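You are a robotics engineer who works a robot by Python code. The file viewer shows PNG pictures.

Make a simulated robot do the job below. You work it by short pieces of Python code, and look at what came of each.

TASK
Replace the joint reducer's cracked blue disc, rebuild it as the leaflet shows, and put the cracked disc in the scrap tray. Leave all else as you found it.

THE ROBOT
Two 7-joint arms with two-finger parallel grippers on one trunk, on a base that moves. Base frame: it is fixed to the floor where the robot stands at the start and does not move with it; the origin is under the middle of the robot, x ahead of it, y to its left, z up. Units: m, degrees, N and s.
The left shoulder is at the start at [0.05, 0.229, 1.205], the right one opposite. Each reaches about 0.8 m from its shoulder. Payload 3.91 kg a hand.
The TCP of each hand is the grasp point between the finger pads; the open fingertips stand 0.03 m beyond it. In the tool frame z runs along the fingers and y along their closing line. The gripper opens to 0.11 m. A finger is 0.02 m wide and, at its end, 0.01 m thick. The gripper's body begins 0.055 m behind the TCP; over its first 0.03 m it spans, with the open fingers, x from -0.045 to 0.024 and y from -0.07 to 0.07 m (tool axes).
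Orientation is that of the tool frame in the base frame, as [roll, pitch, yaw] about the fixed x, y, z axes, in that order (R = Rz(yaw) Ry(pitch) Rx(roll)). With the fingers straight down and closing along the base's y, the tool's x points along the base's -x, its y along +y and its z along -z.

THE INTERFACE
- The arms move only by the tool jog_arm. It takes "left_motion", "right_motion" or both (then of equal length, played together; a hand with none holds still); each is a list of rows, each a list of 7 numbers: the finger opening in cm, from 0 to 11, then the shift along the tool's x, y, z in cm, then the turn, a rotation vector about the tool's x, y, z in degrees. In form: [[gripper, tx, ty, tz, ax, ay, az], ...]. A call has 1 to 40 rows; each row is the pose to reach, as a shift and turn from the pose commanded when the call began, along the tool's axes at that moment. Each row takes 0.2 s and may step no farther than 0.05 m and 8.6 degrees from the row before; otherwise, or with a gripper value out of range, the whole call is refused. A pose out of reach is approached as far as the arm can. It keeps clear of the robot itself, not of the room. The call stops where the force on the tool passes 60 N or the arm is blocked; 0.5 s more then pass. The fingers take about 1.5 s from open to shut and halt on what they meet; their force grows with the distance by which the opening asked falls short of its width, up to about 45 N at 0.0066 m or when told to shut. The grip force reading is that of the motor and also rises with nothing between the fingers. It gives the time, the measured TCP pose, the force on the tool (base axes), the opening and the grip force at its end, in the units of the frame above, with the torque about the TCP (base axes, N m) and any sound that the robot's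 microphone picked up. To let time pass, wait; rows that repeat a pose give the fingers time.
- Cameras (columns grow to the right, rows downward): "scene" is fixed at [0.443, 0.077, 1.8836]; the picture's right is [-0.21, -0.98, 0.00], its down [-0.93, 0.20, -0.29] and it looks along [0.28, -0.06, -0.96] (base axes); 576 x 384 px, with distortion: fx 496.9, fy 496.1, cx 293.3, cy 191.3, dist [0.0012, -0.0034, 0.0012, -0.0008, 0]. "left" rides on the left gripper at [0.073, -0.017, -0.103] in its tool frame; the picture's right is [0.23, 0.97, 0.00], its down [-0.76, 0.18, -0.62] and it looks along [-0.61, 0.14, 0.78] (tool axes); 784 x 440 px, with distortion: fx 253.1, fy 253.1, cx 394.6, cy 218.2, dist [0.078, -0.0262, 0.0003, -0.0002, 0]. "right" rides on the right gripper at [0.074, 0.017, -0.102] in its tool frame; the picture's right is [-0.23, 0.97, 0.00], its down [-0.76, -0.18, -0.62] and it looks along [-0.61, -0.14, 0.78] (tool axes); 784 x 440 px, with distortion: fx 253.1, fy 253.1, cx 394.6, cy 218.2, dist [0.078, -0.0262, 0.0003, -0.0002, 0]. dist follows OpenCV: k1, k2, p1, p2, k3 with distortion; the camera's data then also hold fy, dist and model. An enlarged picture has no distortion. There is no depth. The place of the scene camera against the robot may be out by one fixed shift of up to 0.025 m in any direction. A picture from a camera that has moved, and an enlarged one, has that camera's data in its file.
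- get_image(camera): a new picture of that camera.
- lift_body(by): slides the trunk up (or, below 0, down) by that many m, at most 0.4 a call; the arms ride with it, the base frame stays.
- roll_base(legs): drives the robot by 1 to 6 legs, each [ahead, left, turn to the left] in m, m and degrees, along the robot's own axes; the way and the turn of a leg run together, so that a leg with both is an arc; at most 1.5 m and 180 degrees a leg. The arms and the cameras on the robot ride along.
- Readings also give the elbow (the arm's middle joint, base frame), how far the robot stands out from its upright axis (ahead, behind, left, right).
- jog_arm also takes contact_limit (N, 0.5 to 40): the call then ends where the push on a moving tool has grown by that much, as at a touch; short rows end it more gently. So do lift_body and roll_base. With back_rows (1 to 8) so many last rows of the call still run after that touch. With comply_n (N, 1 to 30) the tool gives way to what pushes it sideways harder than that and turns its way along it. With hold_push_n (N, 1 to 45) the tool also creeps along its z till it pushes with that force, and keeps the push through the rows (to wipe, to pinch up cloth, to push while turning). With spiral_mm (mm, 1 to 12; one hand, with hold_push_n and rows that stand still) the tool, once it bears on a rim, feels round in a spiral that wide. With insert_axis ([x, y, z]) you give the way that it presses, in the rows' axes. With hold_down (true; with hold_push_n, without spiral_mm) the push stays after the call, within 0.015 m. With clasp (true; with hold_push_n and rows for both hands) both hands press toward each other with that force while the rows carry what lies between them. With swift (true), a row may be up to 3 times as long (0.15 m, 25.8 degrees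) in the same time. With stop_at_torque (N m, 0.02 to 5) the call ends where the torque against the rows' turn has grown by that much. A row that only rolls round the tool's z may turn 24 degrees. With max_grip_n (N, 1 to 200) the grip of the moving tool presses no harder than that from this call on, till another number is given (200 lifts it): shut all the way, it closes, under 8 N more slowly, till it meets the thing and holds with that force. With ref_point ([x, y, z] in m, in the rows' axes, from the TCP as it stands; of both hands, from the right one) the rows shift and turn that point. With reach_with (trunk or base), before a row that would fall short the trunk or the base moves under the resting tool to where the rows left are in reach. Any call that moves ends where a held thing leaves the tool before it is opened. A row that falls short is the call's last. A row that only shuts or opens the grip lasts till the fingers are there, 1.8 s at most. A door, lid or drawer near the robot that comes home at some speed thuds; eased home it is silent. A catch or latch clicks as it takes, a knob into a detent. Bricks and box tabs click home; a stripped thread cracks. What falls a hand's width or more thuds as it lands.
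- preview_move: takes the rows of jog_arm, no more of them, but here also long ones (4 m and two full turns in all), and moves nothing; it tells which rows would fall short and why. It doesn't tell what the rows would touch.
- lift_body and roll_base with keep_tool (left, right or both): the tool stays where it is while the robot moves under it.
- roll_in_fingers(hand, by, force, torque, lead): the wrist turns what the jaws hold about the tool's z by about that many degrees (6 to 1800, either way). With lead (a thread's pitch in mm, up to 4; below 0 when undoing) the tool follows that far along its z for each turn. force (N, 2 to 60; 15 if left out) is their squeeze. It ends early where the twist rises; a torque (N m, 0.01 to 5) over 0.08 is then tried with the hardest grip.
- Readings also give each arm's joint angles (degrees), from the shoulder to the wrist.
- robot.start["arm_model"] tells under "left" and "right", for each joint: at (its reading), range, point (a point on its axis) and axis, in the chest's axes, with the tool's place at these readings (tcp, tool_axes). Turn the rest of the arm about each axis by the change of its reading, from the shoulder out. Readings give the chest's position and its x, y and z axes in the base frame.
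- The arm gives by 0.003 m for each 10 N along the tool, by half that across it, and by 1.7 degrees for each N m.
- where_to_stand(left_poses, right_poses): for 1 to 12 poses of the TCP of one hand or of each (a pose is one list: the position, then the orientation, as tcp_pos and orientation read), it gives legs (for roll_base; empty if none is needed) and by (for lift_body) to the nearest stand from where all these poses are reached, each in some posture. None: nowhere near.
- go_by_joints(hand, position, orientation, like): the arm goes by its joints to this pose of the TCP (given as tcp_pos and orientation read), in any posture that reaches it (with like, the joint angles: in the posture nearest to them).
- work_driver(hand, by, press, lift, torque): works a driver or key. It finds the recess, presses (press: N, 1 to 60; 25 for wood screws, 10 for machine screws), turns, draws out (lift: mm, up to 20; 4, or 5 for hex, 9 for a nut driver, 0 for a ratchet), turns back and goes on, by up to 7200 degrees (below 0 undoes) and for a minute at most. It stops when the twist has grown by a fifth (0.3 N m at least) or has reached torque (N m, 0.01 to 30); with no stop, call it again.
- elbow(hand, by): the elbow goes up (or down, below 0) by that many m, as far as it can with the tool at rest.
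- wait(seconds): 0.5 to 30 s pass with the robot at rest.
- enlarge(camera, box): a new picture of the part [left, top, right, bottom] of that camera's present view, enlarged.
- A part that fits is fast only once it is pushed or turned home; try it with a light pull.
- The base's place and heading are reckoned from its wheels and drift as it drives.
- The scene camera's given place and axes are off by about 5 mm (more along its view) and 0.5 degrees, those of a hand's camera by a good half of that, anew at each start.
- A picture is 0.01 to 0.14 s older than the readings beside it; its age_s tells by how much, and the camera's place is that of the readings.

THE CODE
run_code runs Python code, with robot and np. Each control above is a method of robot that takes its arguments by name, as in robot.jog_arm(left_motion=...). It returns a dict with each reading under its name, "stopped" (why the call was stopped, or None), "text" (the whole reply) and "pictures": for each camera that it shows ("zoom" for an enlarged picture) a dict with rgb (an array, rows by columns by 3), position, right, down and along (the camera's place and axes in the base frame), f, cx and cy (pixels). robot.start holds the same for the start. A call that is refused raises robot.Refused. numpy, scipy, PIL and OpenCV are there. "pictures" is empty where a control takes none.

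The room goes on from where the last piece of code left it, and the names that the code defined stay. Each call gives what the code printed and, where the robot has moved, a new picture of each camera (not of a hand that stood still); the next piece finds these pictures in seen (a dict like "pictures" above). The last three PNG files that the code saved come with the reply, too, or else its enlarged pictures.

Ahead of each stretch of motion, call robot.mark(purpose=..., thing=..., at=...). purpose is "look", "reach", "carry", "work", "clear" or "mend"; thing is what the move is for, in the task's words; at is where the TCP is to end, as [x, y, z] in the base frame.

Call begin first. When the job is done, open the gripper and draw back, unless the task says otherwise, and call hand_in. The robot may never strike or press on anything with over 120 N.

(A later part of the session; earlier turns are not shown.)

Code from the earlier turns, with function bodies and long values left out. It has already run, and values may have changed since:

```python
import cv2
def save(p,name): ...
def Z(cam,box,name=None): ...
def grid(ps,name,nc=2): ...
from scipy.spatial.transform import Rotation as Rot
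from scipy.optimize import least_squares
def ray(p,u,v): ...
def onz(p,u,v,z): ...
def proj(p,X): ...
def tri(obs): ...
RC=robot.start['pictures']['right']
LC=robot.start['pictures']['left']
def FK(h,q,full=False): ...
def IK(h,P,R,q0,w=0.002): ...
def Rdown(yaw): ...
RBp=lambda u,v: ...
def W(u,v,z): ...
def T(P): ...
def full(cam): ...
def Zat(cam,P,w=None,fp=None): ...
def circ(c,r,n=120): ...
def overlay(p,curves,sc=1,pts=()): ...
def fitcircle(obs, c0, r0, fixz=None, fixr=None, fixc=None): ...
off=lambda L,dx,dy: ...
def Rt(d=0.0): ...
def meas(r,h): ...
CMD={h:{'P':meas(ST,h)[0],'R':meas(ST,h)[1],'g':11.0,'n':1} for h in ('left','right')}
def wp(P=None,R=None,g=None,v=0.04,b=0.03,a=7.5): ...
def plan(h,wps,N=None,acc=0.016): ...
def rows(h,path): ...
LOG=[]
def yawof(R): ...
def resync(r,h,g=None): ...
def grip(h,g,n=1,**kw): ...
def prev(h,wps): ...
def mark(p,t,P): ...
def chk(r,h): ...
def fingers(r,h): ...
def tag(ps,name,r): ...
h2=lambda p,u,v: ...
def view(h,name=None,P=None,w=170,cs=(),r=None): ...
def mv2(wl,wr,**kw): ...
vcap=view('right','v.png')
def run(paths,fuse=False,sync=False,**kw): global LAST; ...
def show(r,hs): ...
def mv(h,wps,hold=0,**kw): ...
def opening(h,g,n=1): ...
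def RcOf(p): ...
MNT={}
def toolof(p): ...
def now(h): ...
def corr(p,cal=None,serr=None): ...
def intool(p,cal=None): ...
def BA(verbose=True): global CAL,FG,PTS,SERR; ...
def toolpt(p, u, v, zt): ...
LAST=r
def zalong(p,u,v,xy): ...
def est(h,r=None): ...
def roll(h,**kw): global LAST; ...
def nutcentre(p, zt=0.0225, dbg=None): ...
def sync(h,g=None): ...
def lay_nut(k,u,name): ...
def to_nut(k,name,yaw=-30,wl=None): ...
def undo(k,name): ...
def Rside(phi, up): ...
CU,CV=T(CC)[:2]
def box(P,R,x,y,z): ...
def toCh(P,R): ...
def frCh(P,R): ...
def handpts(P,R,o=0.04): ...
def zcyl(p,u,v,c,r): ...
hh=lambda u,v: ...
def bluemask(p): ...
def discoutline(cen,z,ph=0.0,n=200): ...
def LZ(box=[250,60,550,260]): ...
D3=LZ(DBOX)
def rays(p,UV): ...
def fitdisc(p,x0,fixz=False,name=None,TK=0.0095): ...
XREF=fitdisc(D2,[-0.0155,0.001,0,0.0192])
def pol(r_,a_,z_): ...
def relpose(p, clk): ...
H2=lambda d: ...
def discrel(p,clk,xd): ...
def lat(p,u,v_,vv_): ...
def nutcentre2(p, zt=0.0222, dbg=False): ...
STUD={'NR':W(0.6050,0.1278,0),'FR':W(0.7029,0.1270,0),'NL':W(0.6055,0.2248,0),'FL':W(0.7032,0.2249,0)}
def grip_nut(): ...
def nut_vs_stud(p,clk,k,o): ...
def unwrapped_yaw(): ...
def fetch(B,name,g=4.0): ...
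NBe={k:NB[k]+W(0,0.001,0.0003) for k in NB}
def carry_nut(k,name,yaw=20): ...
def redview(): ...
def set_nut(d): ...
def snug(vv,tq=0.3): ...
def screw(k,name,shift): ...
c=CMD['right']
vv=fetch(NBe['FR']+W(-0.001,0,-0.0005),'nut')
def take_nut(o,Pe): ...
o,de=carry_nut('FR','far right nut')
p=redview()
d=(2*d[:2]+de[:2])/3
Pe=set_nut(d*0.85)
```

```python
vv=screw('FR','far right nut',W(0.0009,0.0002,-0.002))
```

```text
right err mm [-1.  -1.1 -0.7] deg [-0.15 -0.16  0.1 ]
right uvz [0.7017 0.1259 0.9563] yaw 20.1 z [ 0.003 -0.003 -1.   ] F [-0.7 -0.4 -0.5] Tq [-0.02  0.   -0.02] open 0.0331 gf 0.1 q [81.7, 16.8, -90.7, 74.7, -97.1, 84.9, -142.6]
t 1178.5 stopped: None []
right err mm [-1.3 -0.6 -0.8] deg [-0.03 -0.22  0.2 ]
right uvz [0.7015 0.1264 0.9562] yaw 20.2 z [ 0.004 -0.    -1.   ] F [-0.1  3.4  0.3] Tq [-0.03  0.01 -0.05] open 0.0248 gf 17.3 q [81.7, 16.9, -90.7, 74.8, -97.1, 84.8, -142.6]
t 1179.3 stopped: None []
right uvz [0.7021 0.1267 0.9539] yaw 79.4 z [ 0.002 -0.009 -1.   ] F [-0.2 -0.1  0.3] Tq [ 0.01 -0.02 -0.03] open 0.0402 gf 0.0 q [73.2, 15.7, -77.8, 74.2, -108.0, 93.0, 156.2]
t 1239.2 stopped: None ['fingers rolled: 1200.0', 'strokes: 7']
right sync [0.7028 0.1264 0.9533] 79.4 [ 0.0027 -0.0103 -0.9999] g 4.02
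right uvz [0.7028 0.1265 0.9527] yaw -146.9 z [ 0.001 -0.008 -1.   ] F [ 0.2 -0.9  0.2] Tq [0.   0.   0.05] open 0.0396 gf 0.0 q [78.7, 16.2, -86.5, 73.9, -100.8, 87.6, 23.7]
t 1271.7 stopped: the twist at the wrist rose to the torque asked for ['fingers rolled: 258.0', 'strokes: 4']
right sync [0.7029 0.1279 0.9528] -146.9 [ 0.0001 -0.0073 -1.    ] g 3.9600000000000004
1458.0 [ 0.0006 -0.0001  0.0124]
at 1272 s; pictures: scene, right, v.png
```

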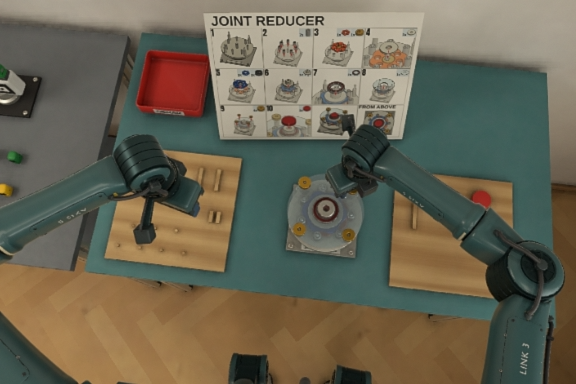

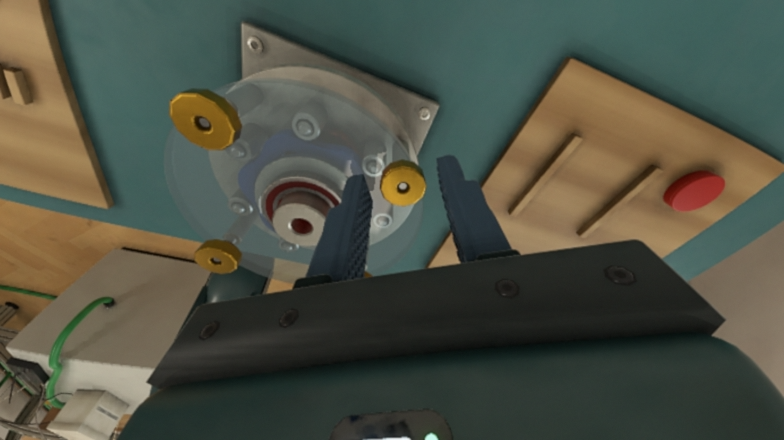

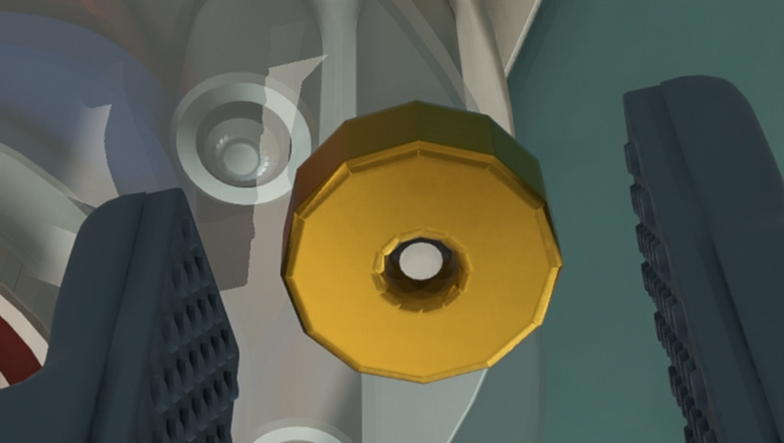

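```python
c=CMD['right'];c['g']=4.0
CAPe=W(0.7372,-0.1630,0.8612)
vv=fetch(CAPe,'red cap',g=5.4);Pe,Re=est('right')
def capcentre(p,zt):
    im=cv2.GaussianBlur(p['rgb'],(3,3),0).astype(float);m=((im[...,0]>2.4*im[...,1])&(im[...,0]>95)).astype(np.uint8)
    m=cv2.morphologyEx(m,cv2.MORPH_OPEN,np.ones((5,5),np.uint8));q=intool(p)
    cnt=max(cv2.findContours(m,cv2.RETR_EXTERNAL,cv2.CHAIN_APPROX_NONE)[0],key=cv2.contourArea)[:,0]
    X=np.array([onz(q,a_,b_,zt)[:2] for a_,b_ in cnt]);c0=X.mean(0)
    for _ in range(3):
        s=X[(X[:,0]-c0[0])<-0.001];sol=least_squares(lambda x:(np.linalg.norm(s-x[:2],axis=1)-x[2])*1e3,np.r_[c0,0.02],loss='cauchy',f_scale=0.3);c0=sol.x[:2]
    return sol.x
print('reference',capcentre(vcap,0.0218))
vv=view('right','v.png',w=170,P=CAPe-[0,0,0.022]);o=capcentre(vv,Pe[2]-0.8385);print(o,T(Pe))
```

```text
yaw from -146.92219751848688
right err mm [ 2.7 -0.9 -0.7] deg [ 0.16  0.15 -0.  ]
right uvz [ 0.7399 -0.1639  0.8855] yaw -20.0 z [-0.003  0.003 -1.   ] F [-0.7 -0.  -0.3] Tq [-0.02  0.    0.01] open 0.0538 gf 0.1 q [73.4, 42.0, -87.9, 60.3, -96.3, 76.3, -141.8]
t 1276.1 stopped: None []
reference [-0.0013 -0.      0.0195]
[ 0.0013 -0.      0.0203] [ 0.7392 -0.1641  0.8852]
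at 1276 s; pictures: scene, right, v.png
```

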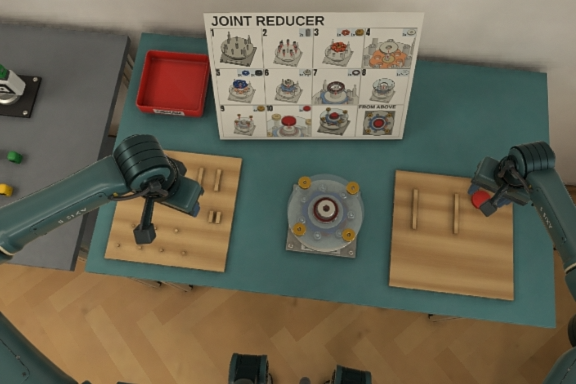

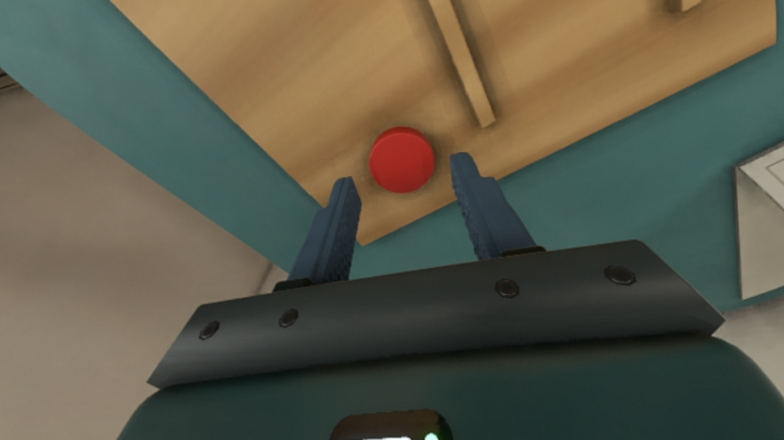

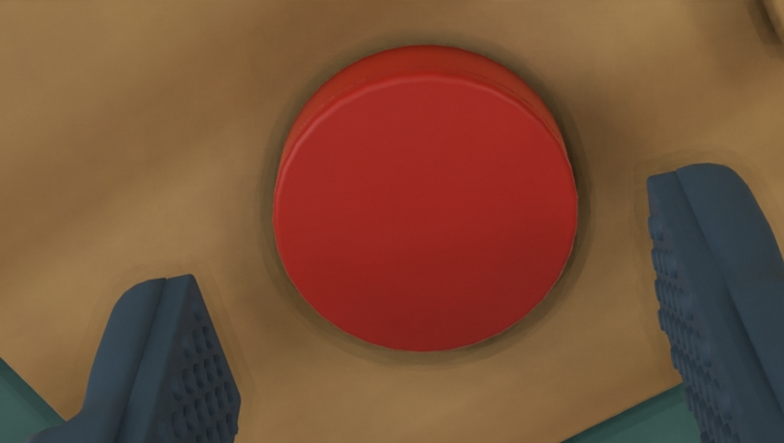

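```python
P=c['P']+c['R']@np.array([o[0]+0.0005,o[1],0])+[0,0,0.8612-Pe[2]]
r=mv('right',[wp(P+[0,0,0.008],v=0.012),wp(P,v=0.004)])
r=run({'right':opening('right',0)},max_grip_n=42);assert r['right_opening']>0.037
Pe=est('right')[0];print(T(Pe));ZT=Pe[2]-0.8385
H=W(0.6536,0.1762,0.9675);mark('carry','red cap',H-[0,0,0.015]);P0=c['P'].copy();mid=P0*0.8+H*0.2;mid[2]=1.0
r=mv('right',[wp(P0+[0,0,0.04]),wp(mid,b=0.05),wp(H+[0,0,0.035],Rt(0),b=0.02),wp(H+[0,0,0.01],v=0.012),wp(H,v=0.004)],hold=2)
Pe,Re=est('right');vv=view('right',w=170);o=capcentre(vv,ZT);print(ZT,o,T(Pe),T(Pe+Re@np.array([o[0],o[1],0.03])))
p=redview();grid([vcap,vv],'v.png')
```

```text
right err mm [ 1.8 -0.7  1.5] deg [ 0.03  0.09 -0.2 ]
right uvz [ 0.7373 -0.1631  0.8637] yaw -20.2 z [-0.002  0.001 -1.   ] F [-0.2 -0.3  0.9] Tq [0.01 0.03 0.  ] open 0.0538 gf 0.3 q [71.1, 41.0, -88.2, 58.5, -96.7, 73.7, -142.4]
t 1277.4 stopped: None []
right err mm [ 1.8 -0.6  1.4] deg [ 0.03  0.09 -0.2 ]
right uvz [ 0.7373 -0.163   0.8636] yaw -20.2 z [-0.002  0.001 -1.   ] F [-0.2 -0.3 -0.1] Tq [0.02 0.03 0.01] open 0.0399 gf 45.1 q [71.1, 41.0, -88.2, 58.5, -96.7, 73.7, -142.4]
t 1278.6 stopped: None []
[ 0.7372 -0.1638  0.8626]
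right err mm [-1.8  0.2 -1.3] deg [-0.2 -0.1  0.1]
right uvz [0.6518 0.1764 0.9662] yaw 0.1 z [ 0.002 -0.003 -1.   ] F [ 0.8 -0.2  0.2] Tq [-0.03 -0.01  0.  ] open 0.0399 gf 45.6 q [81.1, 13.3, -89.7, 83.1, -98.4, 87.5, -110.8]
t 1282.5 stopped: None []
0.024062078133892273 [-0.0017  0.0001  0.0194] [0.6523 0.1765 0.967 ] [0.654  0.1765 0.937 ]
FR 645 815; NR 397 290; FL 1174 723; NL 1163 89; p2 555 534; p4 725 690; p5 950 689; p6 1124 530; p3 1111 269; p1 843 122; p7 572 273; FRs 658 747; NRs 441 251; FLs 1145 658; NLs 1123 68;
at 1283 s; pictures: scene, right, o1.png, v.png
```

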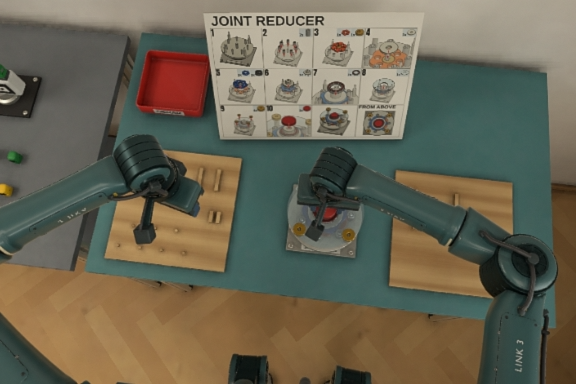

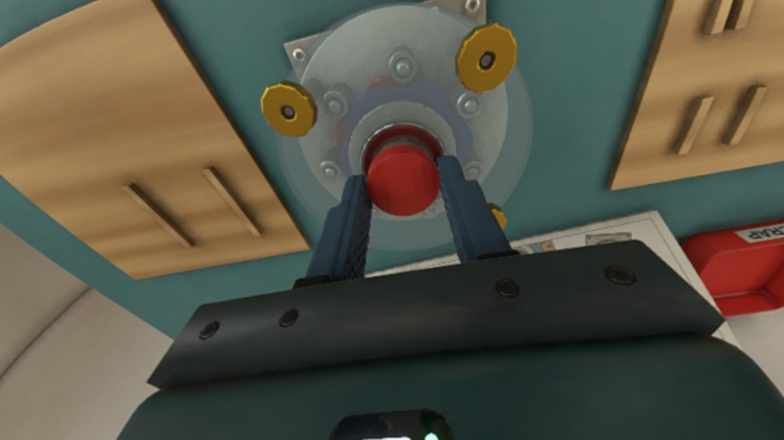

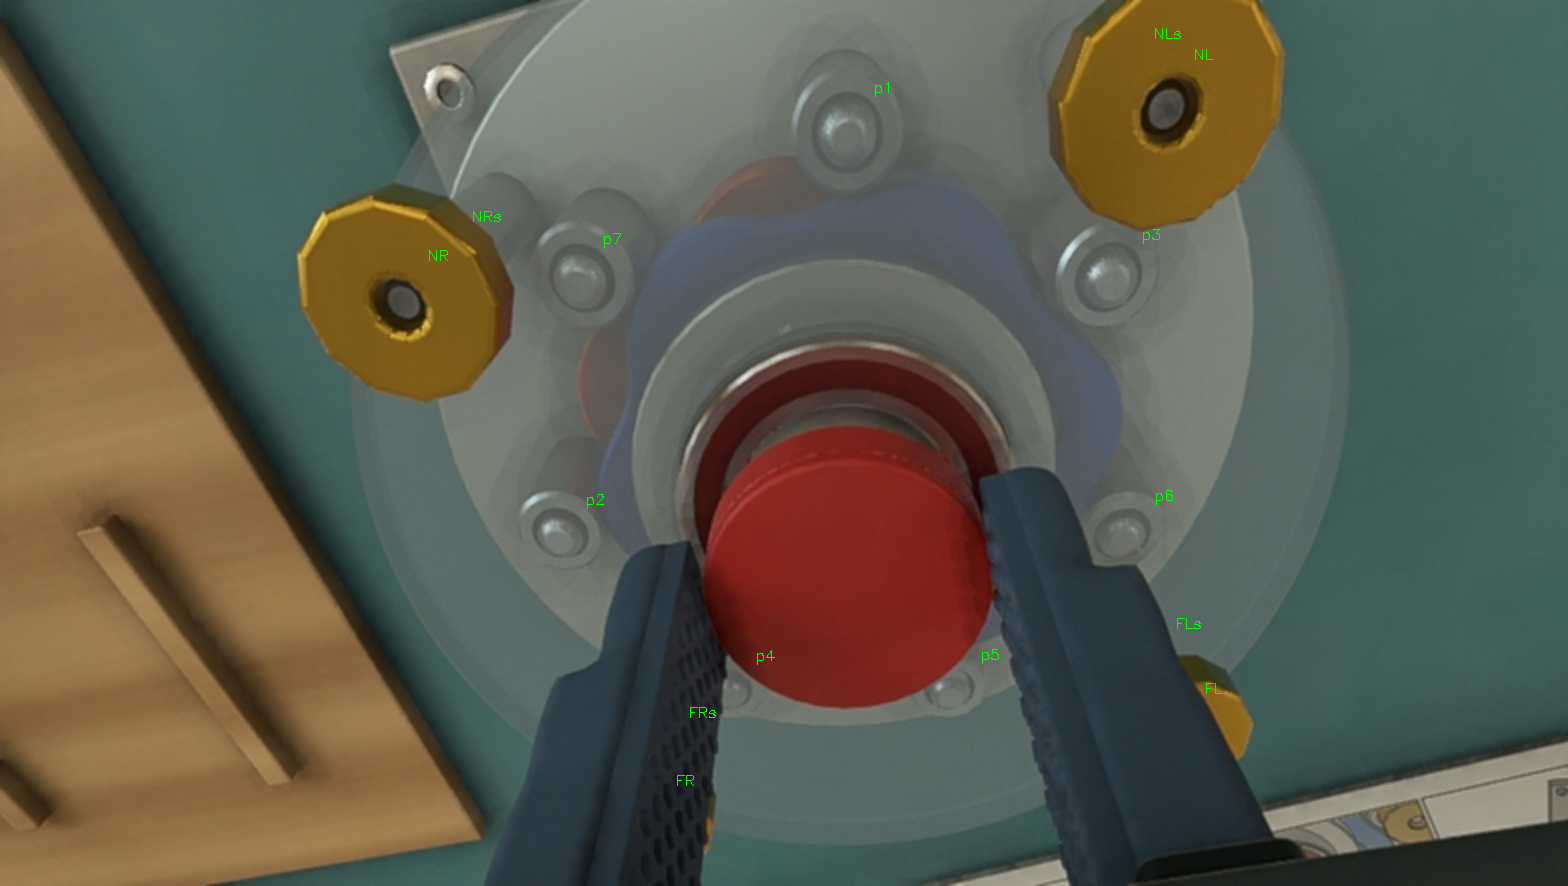

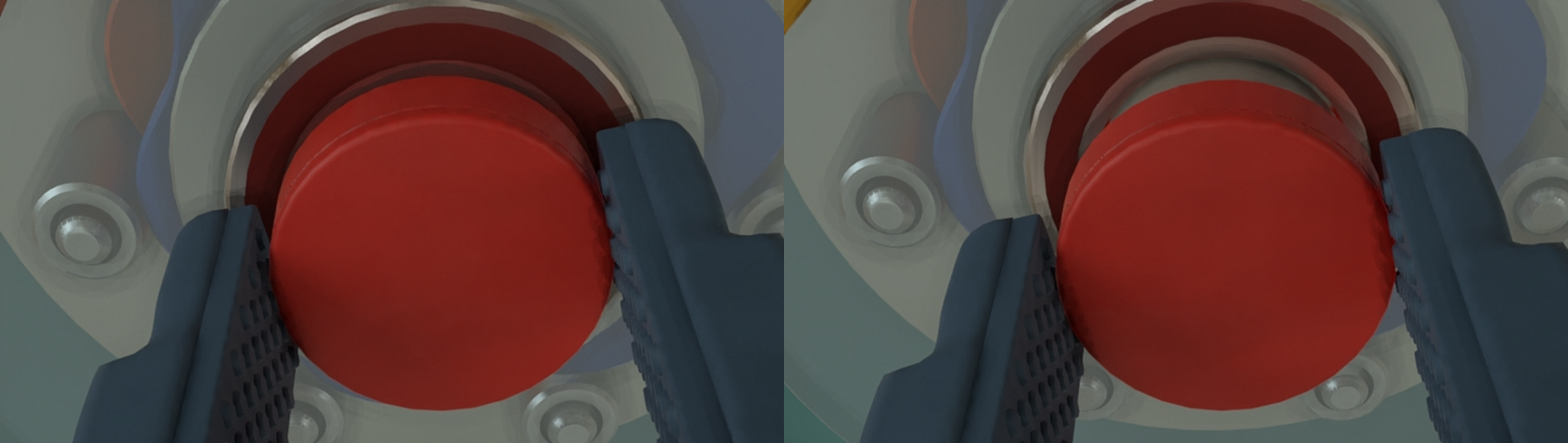

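```python
P_,R_,e_=relpose(p,H2(dict(NR=(404,299),NL=(1166,107),p1=(846,134),p7=(577,282),p3=(1109,280),p2=(558,538),p6=(1123,535))))
Xc=P_+R_@np.array([o[0]+0.0008,o[1],0.033]);print(P_,e_,Xc)
Ptv=toolof(vcap);print('ref tool',T(Ptv[0]))
P=c['P']-W(Xc[0],Xc[1],0.001);mark('work','red cap',W(0.6536,0.1762,0.954))
r=mv('right',[wp(P,v=0.002,b=0),wp(P-[0,0,0.018],v=0.0015)],contact_limit=5);print(T(est('right')[0]))
vv=view('right',w=170);z=Zat('left',W(CU,CV,0.925),100);grid([vv,z],'v.png')
```

```text
[-0.0019  0.0006  0.9686] 1.3883695042252384 [-0.0009  0.0006  0.9356]
ref tool [0.6542 0.1763 0.9525]
right cmd after stop [0.6545 0.1756 0.9557]
right err mm [-0.3  0.7  0. ] deg [-0.2 -0.   0.1]
right uvz [0.6542 0.1763 0.9557] yaw 0.1 z [ 0.    -0.003 -1.   ] F [-0.8 -0.8  1.1] Tq [-0.01  0.02 -0.01] open 0.0399 gf 44.8 q [80.1, 13.1, -90.4, 82.2, -99.2, 86.3, -111.4]
t 1285.3 stopped: stopped in row 11 (right hand): the force on the tool changed by as much as was asked; the commanded pose now lies on the row's line, as far along as the tool got []
[0.6538 0.1767 0.9554]
at 1285 s; pictures: scene, right, v.png
```

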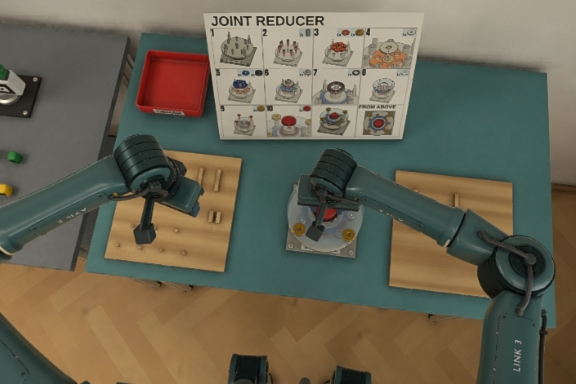

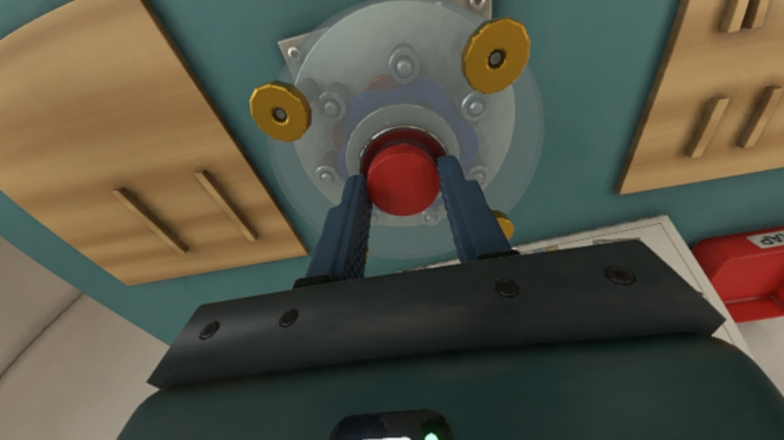

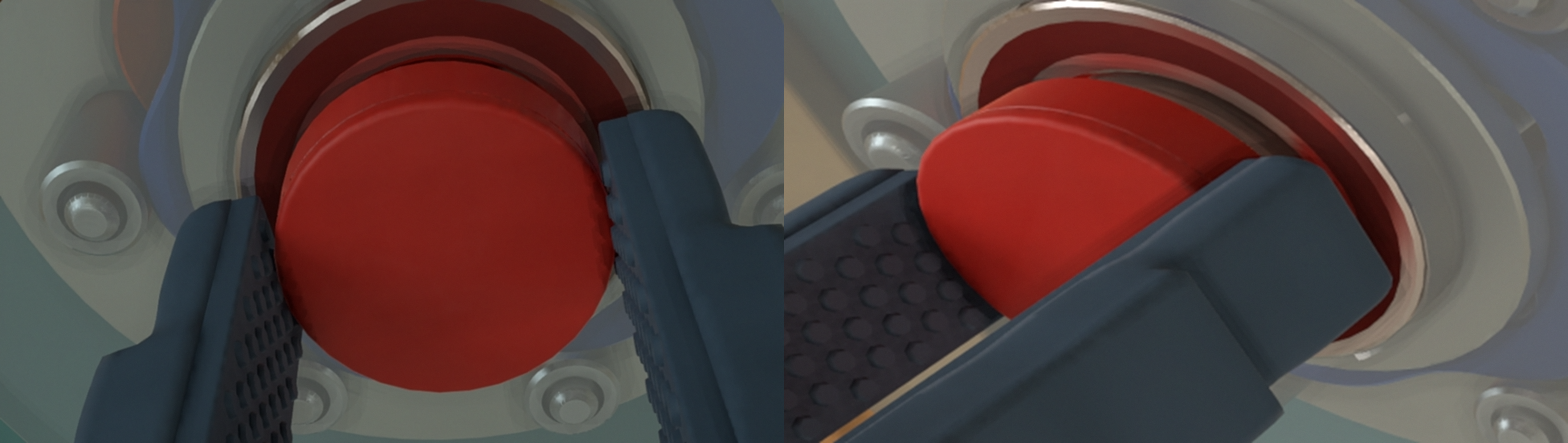

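```python
P=c['P'].copy()
r=mv('right',[wp(P-[0,0,0.010],v=0.001)],contact_limit=22);print(T(est('right')[0]))
vv=view('right',w=170);grid([vcap,vv],'v.png')
```

```text
right err mm [-0.8  0.1  7.9] deg [ 0.  -0.1  0.1]
right uvz [0.6537 0.1757 0.9536] yaw 0.1 z [ 0.002  0.    -1.   ] F [-1.  -1.3 15.3] Tq [-0.04  0.1   0.01] open 0.0399 gf 45.1 q [79.9, 13.2, -90.4, 82.1, -99.4, 86.0, -111.6]
t 1287.6 stopped: None ['heard: snap']
[0.6533 0.1759 0.9537]
at 1288 s; pictures: scene, v.png
```

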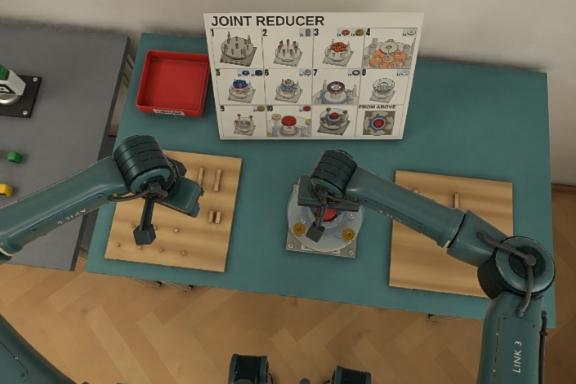

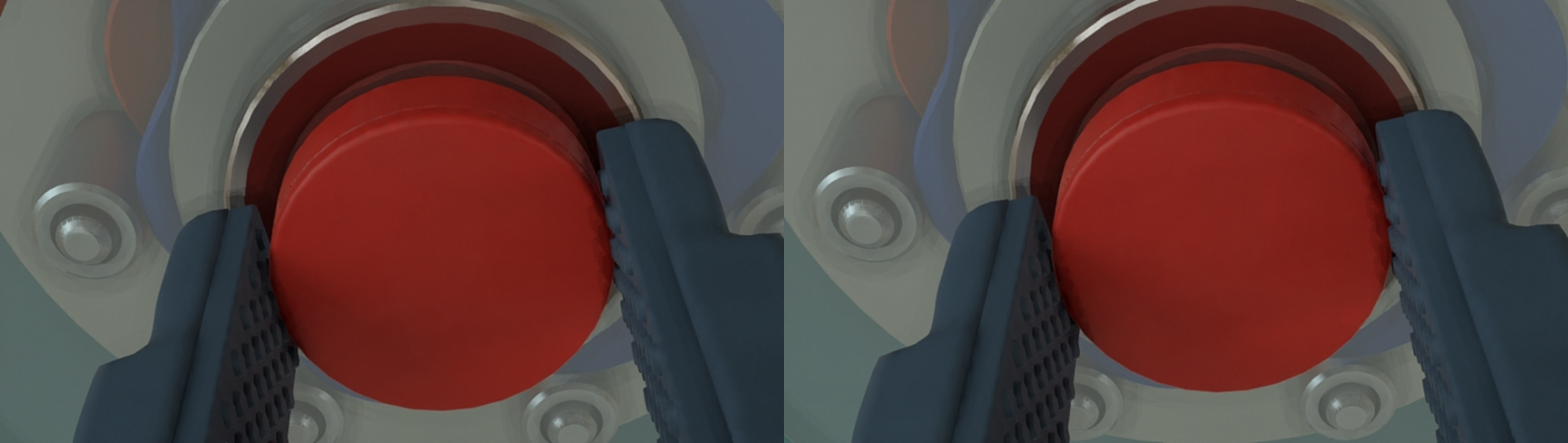

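```python
P=np.r_[c['P'][:2],0.9550]
r=mv('right',[wp(P,v=0.003)],hold=3);print(r.get('right_mean force'),T(est('right')[0]))
vv=view('right','v.png',w=170)
```

```text
right err mm [-0.7  0.3 -1.3] deg [-0.2  0.1  0.1]
right uvz [0.6538 0.1758 0.9537] yaw 0.1 z [-0.002 -0.003 -1.   ] F [-0.5  1.4 -0.1] Tq [-0.01 -0.01  0.02] open 0.0399 gf 44.8 q [80.0, 13.1, -90.4, 82.2, -99.3, 86.2, -111.3]
t 1289.1 stopped: None []
[-0.34, 0.14, -0.46] [0.6539 0.1754 0.9543]
at 1289 s; pictures: scene, v.png
```

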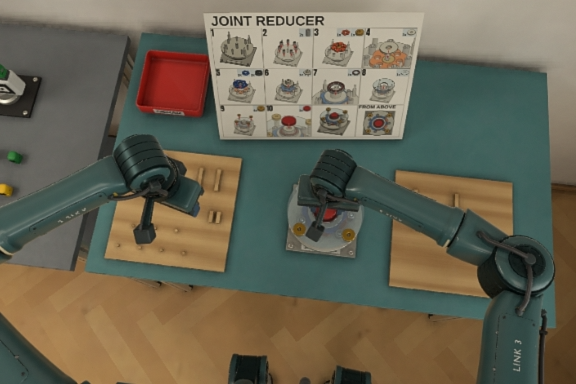

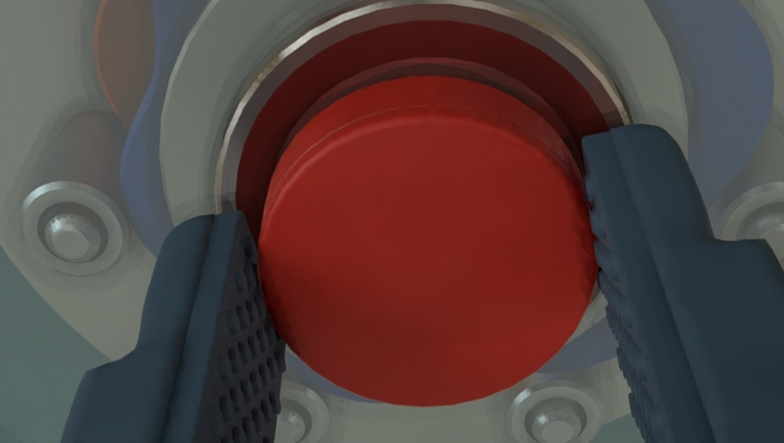

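```python
r=mv('right',[wp(P+[0,0,0.001],v=0.002)],hold=3);print(r.get('right_mean force'),T(est('right')[0]))
```

```text
right err mm [-0.9 -0.  -2.2] deg [-0.1  0.1  0.1]
right uvz [0.6537 0.1756 0.9538] yaw 0.1 z [-0.002 -0.002 -1.   ] F [-1.5  1.5 -2.3] Tq [0.07 0.02 0.  ] open 0.0399 gf 44.9 q [80.0, 13.3, -90.4, 82.3, -99.2, 86.2, -111.4]
t 1290.0 stopped: None []
[0.26, 1.66, -2.63] [0.6536 0.175  0.9537]
at 1290 s; pictures: scene
```

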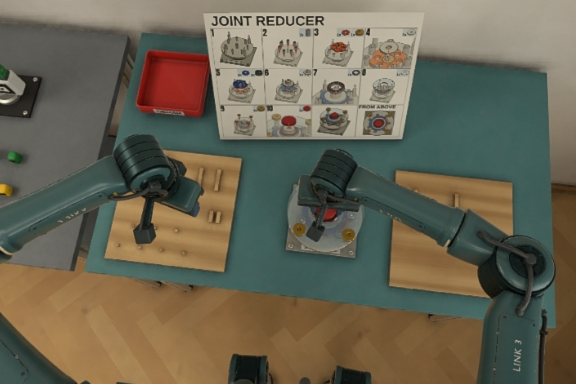

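```python
c=CMD['right'];P0=c['P']-[0,0,0.0013];mark('clear','red cap',W(0.52,-0.02,1.10))
r=run({'right':[(P0,c['R'],0),(P0,c['R'],5.6)]})
cl=CMD['left'];Xo=D3['est'][0]+D3['est'][1]@np.array([XREF[0],XREF[1],XREF[3]]);print('cracked disc',T(Xo))
OG=np.r_[Xo[:2],0.8665];mark('reach','cracked blue disc',OG)
r=mv2([wp(OG+[0,0,0.08],Rt(30),g=10.2),wp(OG+[0,0,0.022],v=0.02)],[wp(P0+[0,0,0.07],b=0.03),wp(W(0.52,-0.02,1.10),Rt(0))])
O1=LZ([265,50,525,265]);Pe,Re=est('left');x=fitdisc(O1,[0,0,0,Pe[2]-0.8436]);print(T(Pe))
TR=Z('scene',[120,5,240,125]);TR['cam']='scene';save(overlay(TR,[],2),'o1.png')
S10=Zat('scene',W(CU,CV,0.9),110);save(overlay(S10,[],2),'o2.png')
```

```text
right err mm [ 1.  -1.1 -1.8] deg [-0.1  0.2 -0.1]
right uvz [0.6555 0.1745 0.9529] yaw -0.1 z [-0.003 -0.002 -1.   ] F [-0.1 -0.7  0.6] Tq [0.03 0.02 0.01] open 0.0557 gf 0.0 q [79.9, 13.2, -90.4, 81.9, -99.2, 86.1, -111.7]
t 1290.7 stopped: None []
cracked disc [0.72   0.5677 0.8443]
left err mm [-3.  -2.3 -2.9] deg [-0.1   0.17 -0.4 ]
right err mm [ 0.4 -0.4 -0.4] deg [-0.  -0.   0.1]
left uvz [0.717  0.5654 0.8856] yaw 29.6 z [-0.003 -0.002 -1.   ] F [ 0.6 -0.9  0. ] Tq [ 0.01  0.01 -0.02] open 0.1017 gf 0.1 q [83.2, 49.3, -106.9, 67.9, -85.5, 68.0, -131.4]
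right uvz [ 0.5204 -0.0204  1.0996] yaw 0.1 z [ 0. -0. -1.] F [-0.   0.3  0.4] Tq [ 0.    0.02 -0.01] open 0.0557 gf 0.0 q [91.2, 57.2, -76.2, 128.1, -80.3, 101.1, -108.8]
t 1293.3 stopped: None []
disc in tool: x -3.96 y 1.41 mm ang -0.69 z 41.63  inl 0.41
[0.7174 0.5658 0.8856]
at 1293 s; pictures: scene, right, left, o1.png, o2.png
```

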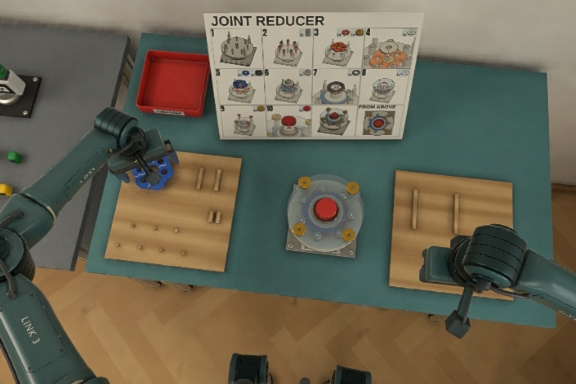

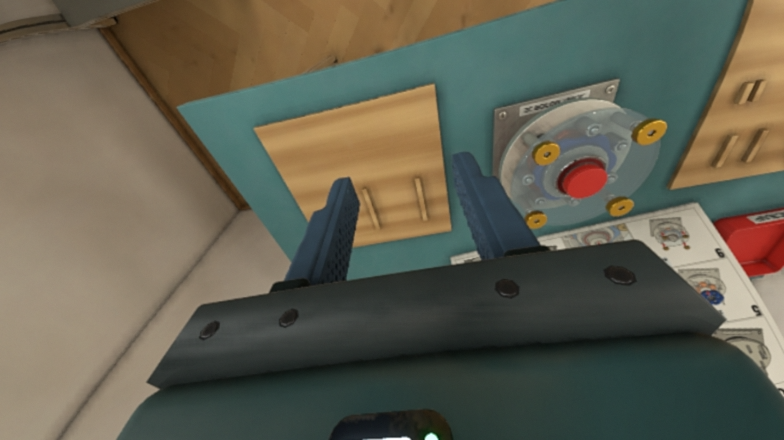

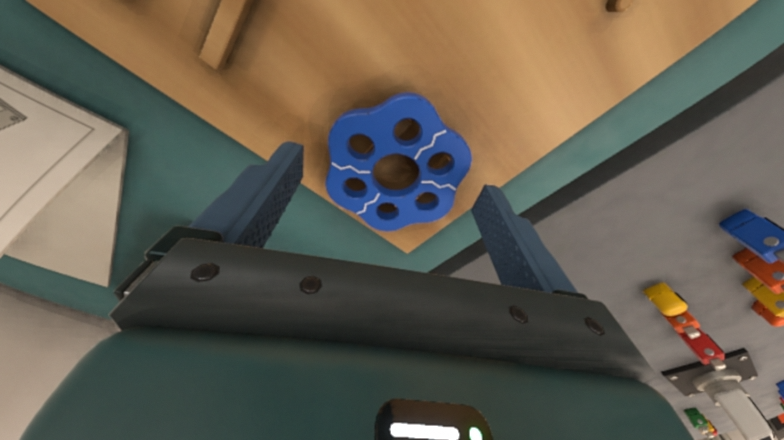

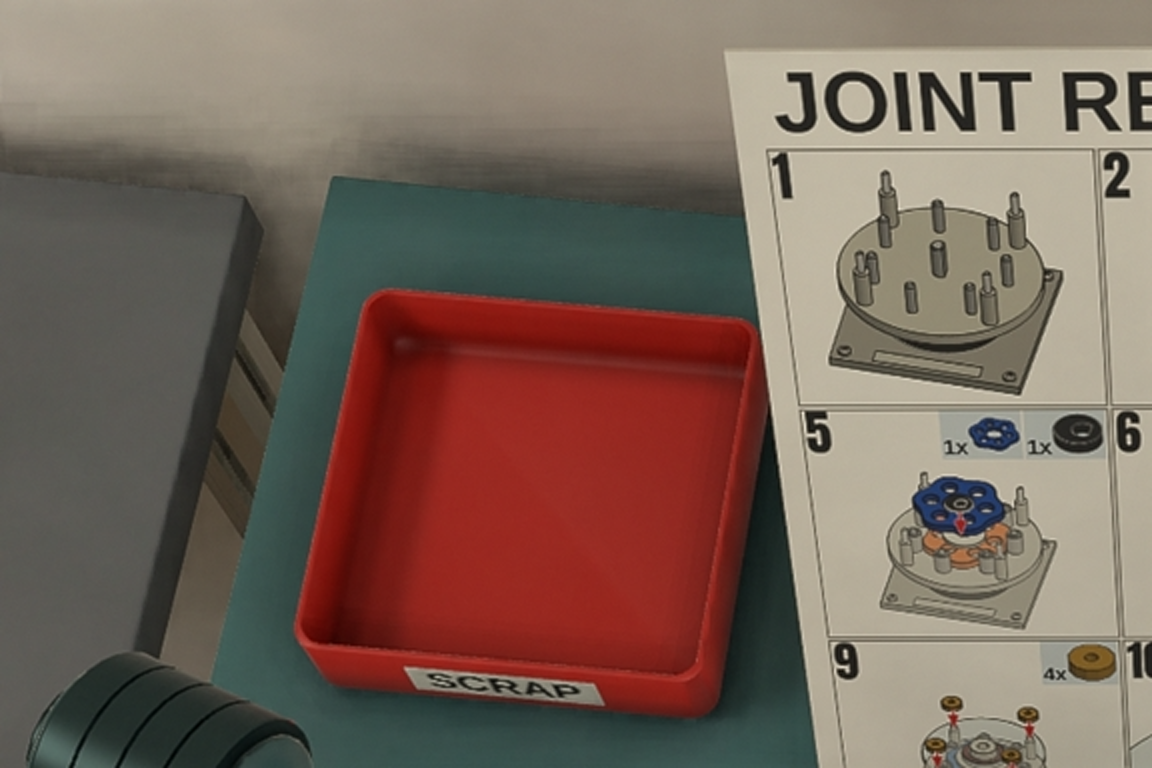

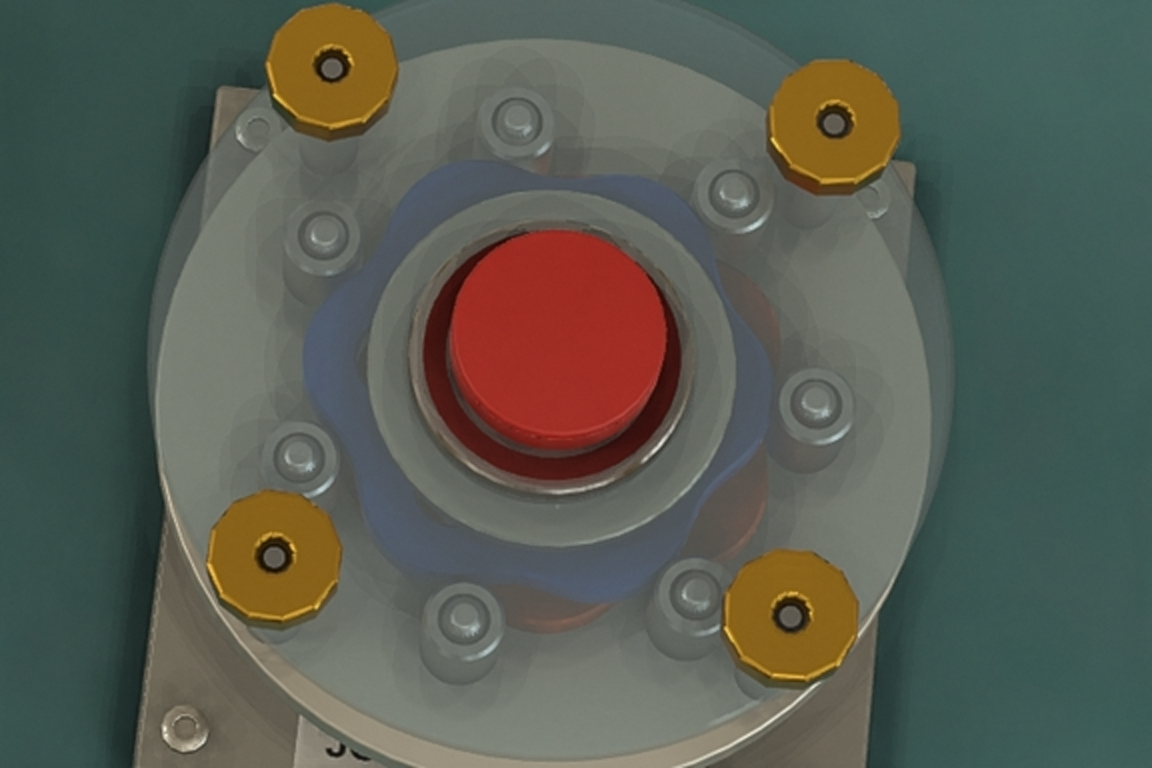

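```python
q=corr(TR)
print('bottom front',T(onz(q,*hh(345,687),0.821)),T(onz(q,*hh(695,716),0.821)))
for zt in (0.85,0.855,0.86,0.865): print(zt,[T(onz(q,*hh(*uv),zt))[:2].round(3) for uv in [(320,647),(680,680),(390,289),(740,319),(330,470),(731,490)]])
fl=full('left');fl['cam']='left';fs=full('scene');fs['cam']='scene'
print('leaflet foot',T(onz(corr(fl),127,130,0.821)),'rear',T(onz(corr(fl),108,285,0.821)),T(onz(corr(fs),220,139,0.821)),T(onz(corr(fs),403,139,0.821)))
for zt in (0.95,1.0,1.05,1.1): print('top left',T(onz(q,*hh(724,49),zt)))
for zt in (0.1,0.2,0.3): print('pods',T(onz(corr(fs),249,353,zt)),T(onz(corr(fs),352,365,zt)))
print('shelf',[T(onz(corr(RC|{'cam':'right'}),318,95,zt)).round(3) for zt in (0.15,0.25,0.35)],T(tri([(RC,557,117),(LC,434,172)])[0]),T(tri([(RC,318,95),(LC,177,15)])[0]))
for yw in (0,20):
    Rr=Rt(yw);pose=list(map(float,W(0.945,0.563,0.855)))+list(map(float,Rot.from_matrix(Rr).as_euler('xyz',degrees=True)))
    pose2=pose.copy();pose2[2]=0.93
    print(robot.where_to_stand(left_poses=[pose,pose2])['text'])
print(LAST['stands out'],LAST['robot x, y, heading'],T(LAST['chest position']),LAST['trunk travel left (down, up)'])
```

```text
bottom front [0.8683 0.6233 0.821 ] [0.871  0.4924 0.821 ]
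0.85 [array([0.87 , 0.624]), array([0.871, 0.492]), array([1.019, 0.628]), array([1.02 , 0.495]), array([0.941, 0.635]), array([0.949, 0.487])]
0.855 [array([0.868, 0.622]), array([0.869, 0.491]), array([1.016, 0.626]), array([1.017, 0.494]), array([0.938, 0.633]), array([0.947, 0.485])]
0.86 [array([0.865, 0.62 ]), array([0.867, 0.49 ]), array([1.013, 0.624]), array([1.014, 0.493]), array([0.936, 0.631]), array([0.944, 0.484])]
0.865 [array([0.863, 0.618]), array([0.865, 0.488]), array([1.009, 0.622]), array([1.011, 0.491]), array([0.933, 0.629]), array([0.941, 0.483])]
leaflet foot [0.8196 0.434  0.821 ] rear [1.0099 0.4553 0.821 ] [0.8207 0.4335 0.821 ] [0.8681 0.012  0.821 ]
top left [1.0649 0.4907 0.95  ]
top left [1.029  0.4756 1.    ]
top left [0.9931 0.4604 1.05  ]
top left [0.9572 0.4452 1.1   ]
pods [0.3391 0.364  0.1   ] [0.3405 0.0111 0.1   ]
pods [0.342  0.3552 0.2   ] [0.3434 0.022  0.2   ]
pods [0.345  0.3464 0.3   ] [0.3462 0.033  0.3   ]
shelf [array([ 0.629, -0.299,  0.15 ]), array([ 0.604, -0.274,  0.25 ]), array([ 0.578, -0.249,  0.35 ])] [0.6051 0.6433 0.229 ] [ 0.5958 -0.263   0.277 ]
legs: [[0.075, 0.15, 0.0], [0.0, 0.0, -60.0]]
by: -0.1
legs: [[0.075, 0.15, 0.0], [0.0, 0.0, -60.0]]
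by: -0.1
[0.584, 0.295, 0.517, 0.542] [0.2283, 0.1226, -19.8] [0.1797 0.1905 1.2188] [-0.441, 0.062]
at 1293 s; pictures: scene
```

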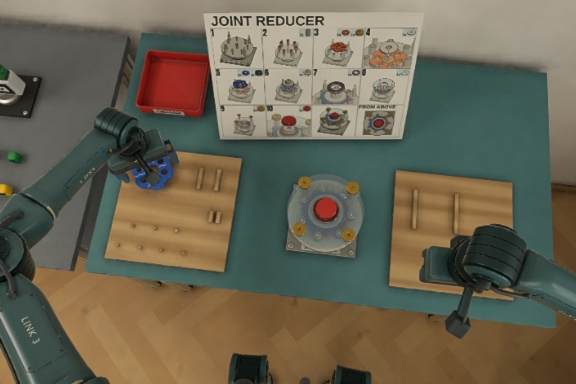

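```python
def fake(h,P,yaw):
    p=dict(robot.start['pictures'][h]);t,Rm=MNT[h];R=Rt(yaw);Rc=R@Rm;p.update(position=P+R@t,right=Rc[:,0],down=Rc[:,1],along=Rc[:,2],cam=h);return p
pa=fake('left',W(0.7212,0.4253,0.8668),101.8);pb=fake('right',W(0.6058,0.225,0.9523),-155.8);pc=fake('right',W(0.7029,0.1279,0.9528),-146.9)
for o_ in ([(pa,677,258),(pb,197,260)],[(pa,677,258),(pb,297,268)],[(pb,197,260),(pc,125,249)],[(pa,677,258),(pc,125,249)]):
    X,e=tri(o_);print(T(X).round(2),np.round(e,3))
for zt in (0.0,0.3,0.5): print(zt,T(onz(pb,197,260,zt)).round(2),T(onz(pb,297,268,zt)).round(2),T(onz(pb,110,345,zt)).round(2))
for bu,bv,dh in ((0.26,0.34,-20),(0.26,0.38,-20),(0.25,0.36,-25)):
    A=Rot.from_euler('z',-19.7+dh,degrees=True).as_matrix();C=W(bu,bv,1.2188)
    for zt in (0.93,0.853):
        q,e=IK('left',A.T@(W(0.942,0.562,zt)-C),A.T@Rt(30),LAST['left_joint angles'],w=0.003);print(bu,bv,dh,zt,q.round(),round(e,3),'elbow',T(A@FK('left',q,True)[2][3]+C).round(2))
    rel=Rot.from_euler('z',dh,degrees=True).as_matrix();print(' hand rides to',(np.array([bu,bv,0])+rel@np.array([0.72-0.18,0.568-0.19,0])).round(3),'right hand',(np.array([bu,bv,0])+rel@np.array([0.34,-0.21,0])).round(3))
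```

```text
[0.39 0.43 0.8 ] [0.026 0.026]
[0.07 0.44 0.58] [0.04 0.04]
[-0.19  0.82  0.38] [0.002 0.002]
[0.38 0.42 0.78] [0.006 0.006]
0.0 [-0.68  1.15  0.  ] [-0.65  0.59  0.  ] [-1.87  2.07  0.  ]
0.3 [-0.29  0.89  0.3 ] [-0.27  0.49  0.3 ] [-1.14  1.55  0.3 ]
0.5 [-0.03  0.72  0.5 ] [-0.02  0.43  0.5 ] [-0.66  1.2   0.5 ]
0.26 0.34 -20 0.93 [  86.   48. -105.   53.  -81.   74. -126.] 0.001 elbow [0.67 0.66 1.2 ]
0.26 0.34 -20 0.853 [  76.   43. -104.   43.  -79.   67. -130.] 0.002 elbow [0.67 0.64 1.16]
 hand rides to [0.897 0.511 0.   ] right hand [0.508 0.026 0.   ]
0.26 0.38 -20 0.93 [  86.   44. -105.   53.  -81.   74. -121.] 0.001 elbow [0.68 0.68 1.2 ]
0.26 0.38 -20 0.853 [  77.   39. -104.   43.  -80.   67. -126.] 0.002 elbow [0.68 0.66 1.16]
 hand rides to [0.897 0.551 0.   ] right hand [0.508 0.066 0.   ]
0.25 0.36 -25 0.93 [  86.   54. -105.   56.  -81.   74. -123.] 0.001 elbow [0.68 0.68 1.2 ]
0.25 0.36 -25 0.853 [  77.   49. -105.   47.  -79.   66. -127.] 0.001 elbow [0.68 0.65 1.16]
 hand rides to [0.899 0.474 0.   ] right hand [0.469 0.026 0.   ]
at 1293 s; pictures: none, as the robot has not moved
```

```python
c=CMD['left'];P=c['P']+c['R']@np.array([x[0]+0.0005,x[1],x[3]-0.0215]);mark('reach','cracked blue disc',P)
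r=mv('left',[wp(P+[0,0,0.012],v=0.01),wp(P,v=0.004)],contact_limit=4)
r=run({'left':opening('left',0)},max_grip_n=25);assert r['left_opening']>0.078
mark('carry','cracked blue disc',W(0.942,0.561,0.853))
r=mv('left',[wp(P+[0,0,0.015],v=0.012),wp(P+[0,0,0.075])])
O2=LZ([265,50,525,265]);xo=fitdisc(O2,[0,0,0,0.0215]);save(O2,'v.png')
```

```text
left err mm [-0.  -2.  -2.1] deg [-0.1   0.17 -0.4 ]
left uvz [0.7222 0.5686 0.8663] yaw 29.6 z [-0.003 -0.002 -1.   ] F [0.5 0.9 0.2] Tq [-0.01 -0.    0.03] open 0.1017 gf 0.0 q [80.6, 47.6, -106.7, 64.1, -85.1, 66.1, -133.4]
t 1294.8 stopped: None []
left err mm [-0.  -2.  -2.2] deg [-0.15  0.26 -0.1 ]
left uvz [0.7222 0.5686 0.8662] yaw 29.9 z [-0.005 -0.003 -1.   ] F [-0.1 -0.3  0.7] Tq [-0.   -0.02 -0.02] open 0.0838 gf 22.1 q [80.6, 47.6, -106.7, 64.0, -85.1, 66.1, -133.0]
t 1296.0 stopped: None []
left err mm [-1.4 -2.  -3.1] deg [-0.24  0.21 -0.1 ]
left uvz [0.7208 0.5687 0.9403] yaw 29.9 z [-0.004 -0.004 -1.   ] F [-0.4 -0.4 -1. ] Tq [ 0.   -0.01  0.03] open 0.0843 gf 23.2 q [88.5, 51.5, -104.7, 70.6, -85.3, 74.7, -130.7]
t 1297.6 stopped: None []
disc in tool: x 1.28 y 0.03 mm ang -0.01 z 21.28  inl 0.30
at 1298 s; pictures: scene, left, v.png
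```

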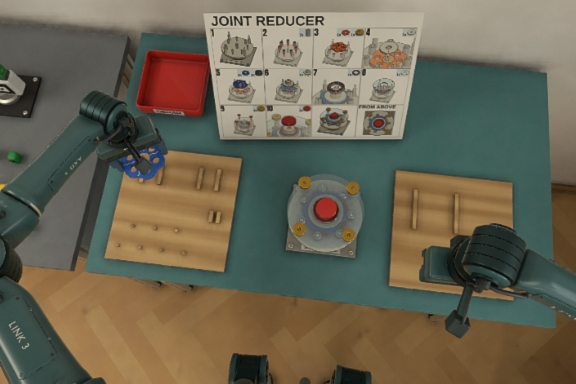

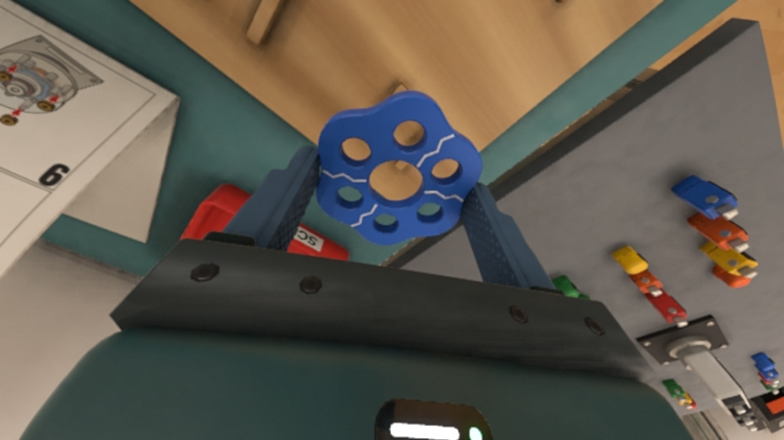

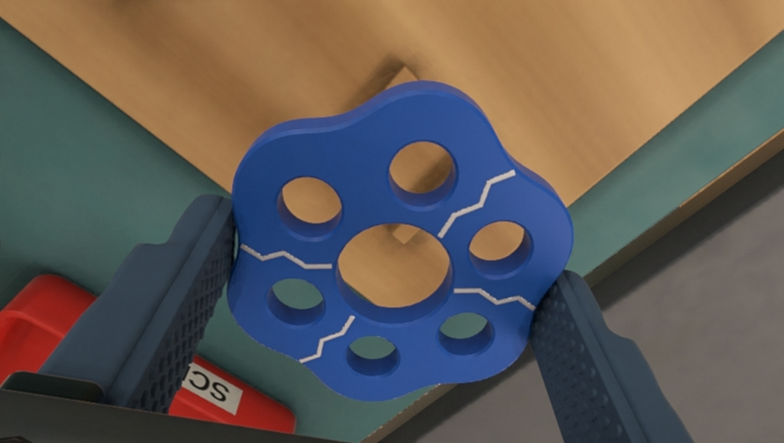

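```python
x0,y0,h0=LAST['robot x, y, heading'];dW=(W(0.26,0.39,0)[:2]-W(0.1797,0.1905,0)[:2]);hr=np.radians(h0);dl=np.array([[np.cos(hr),np.sin(hr)],[-np.sin(hr),np.cos(hr)]])@dW
th=np.radians(-20);Vm=np.array([[np.sin(th)/th,-(1-np.cos(th))/th],[(1-np.cos(th))/th,np.sin(th)/th]]);al=np.linalg.solve(Vm,dl);print(al)
mark('carry','cracked blue disc',W(0.897,0.561,0.94))
r=robot.roll_base(legs=[[float(al[0]),float(al[1]),-20.0]]);LAST=r;LOG.append(r);show(r,['left','right']);print(r['robot x, y, heading'],T(r['chest position']))
sync('left',g=0);sync('right')
TR2=Z('scene',[120,30,240,150]);TR2['cam']='scene';save(overlay(TR2,[],2),'o1.png')
```

```text
[0.0417 0.2121]
left uvz [0.8985 0.5475 0.9397] yaw 9.1 z [-0.001 -0.002 -1.   ] F [-0.7  0.3  0.8] Tq [-0.02  0.   -0.01] open 0.0843 gf 22.8 q [88.4, 51.5, -104.8, 70.6, -85.3, 74.7, -130.7]
right uvz [0.502  0.0686 1.0984] yaw -20.6 z [ 0.001 -0.002 -1.   ] F [-0.8  0.4 -0.4] Tq [ 0.03  0.03 -0.02] open 0.0557 gf 0.1 q [91.2, 57.1, -76.2, 128.1, -80.3, 101.2, -108.8]
t 1300.2 stopped: None []
[0.3696, 0.2802, -40.2] [0.2557 0.3863 1.218 ]
left sync [0.898  0.5476 0.9399] 9.1 [-0.003 -0.001 -1.   ] g 0
right sync [0.5009 0.069  1.0985] -20.7 [ 0.0008 -0.0021 -1.    ] g 5.57
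at 1300 s; pictures: scene, right, left, o1.png
```

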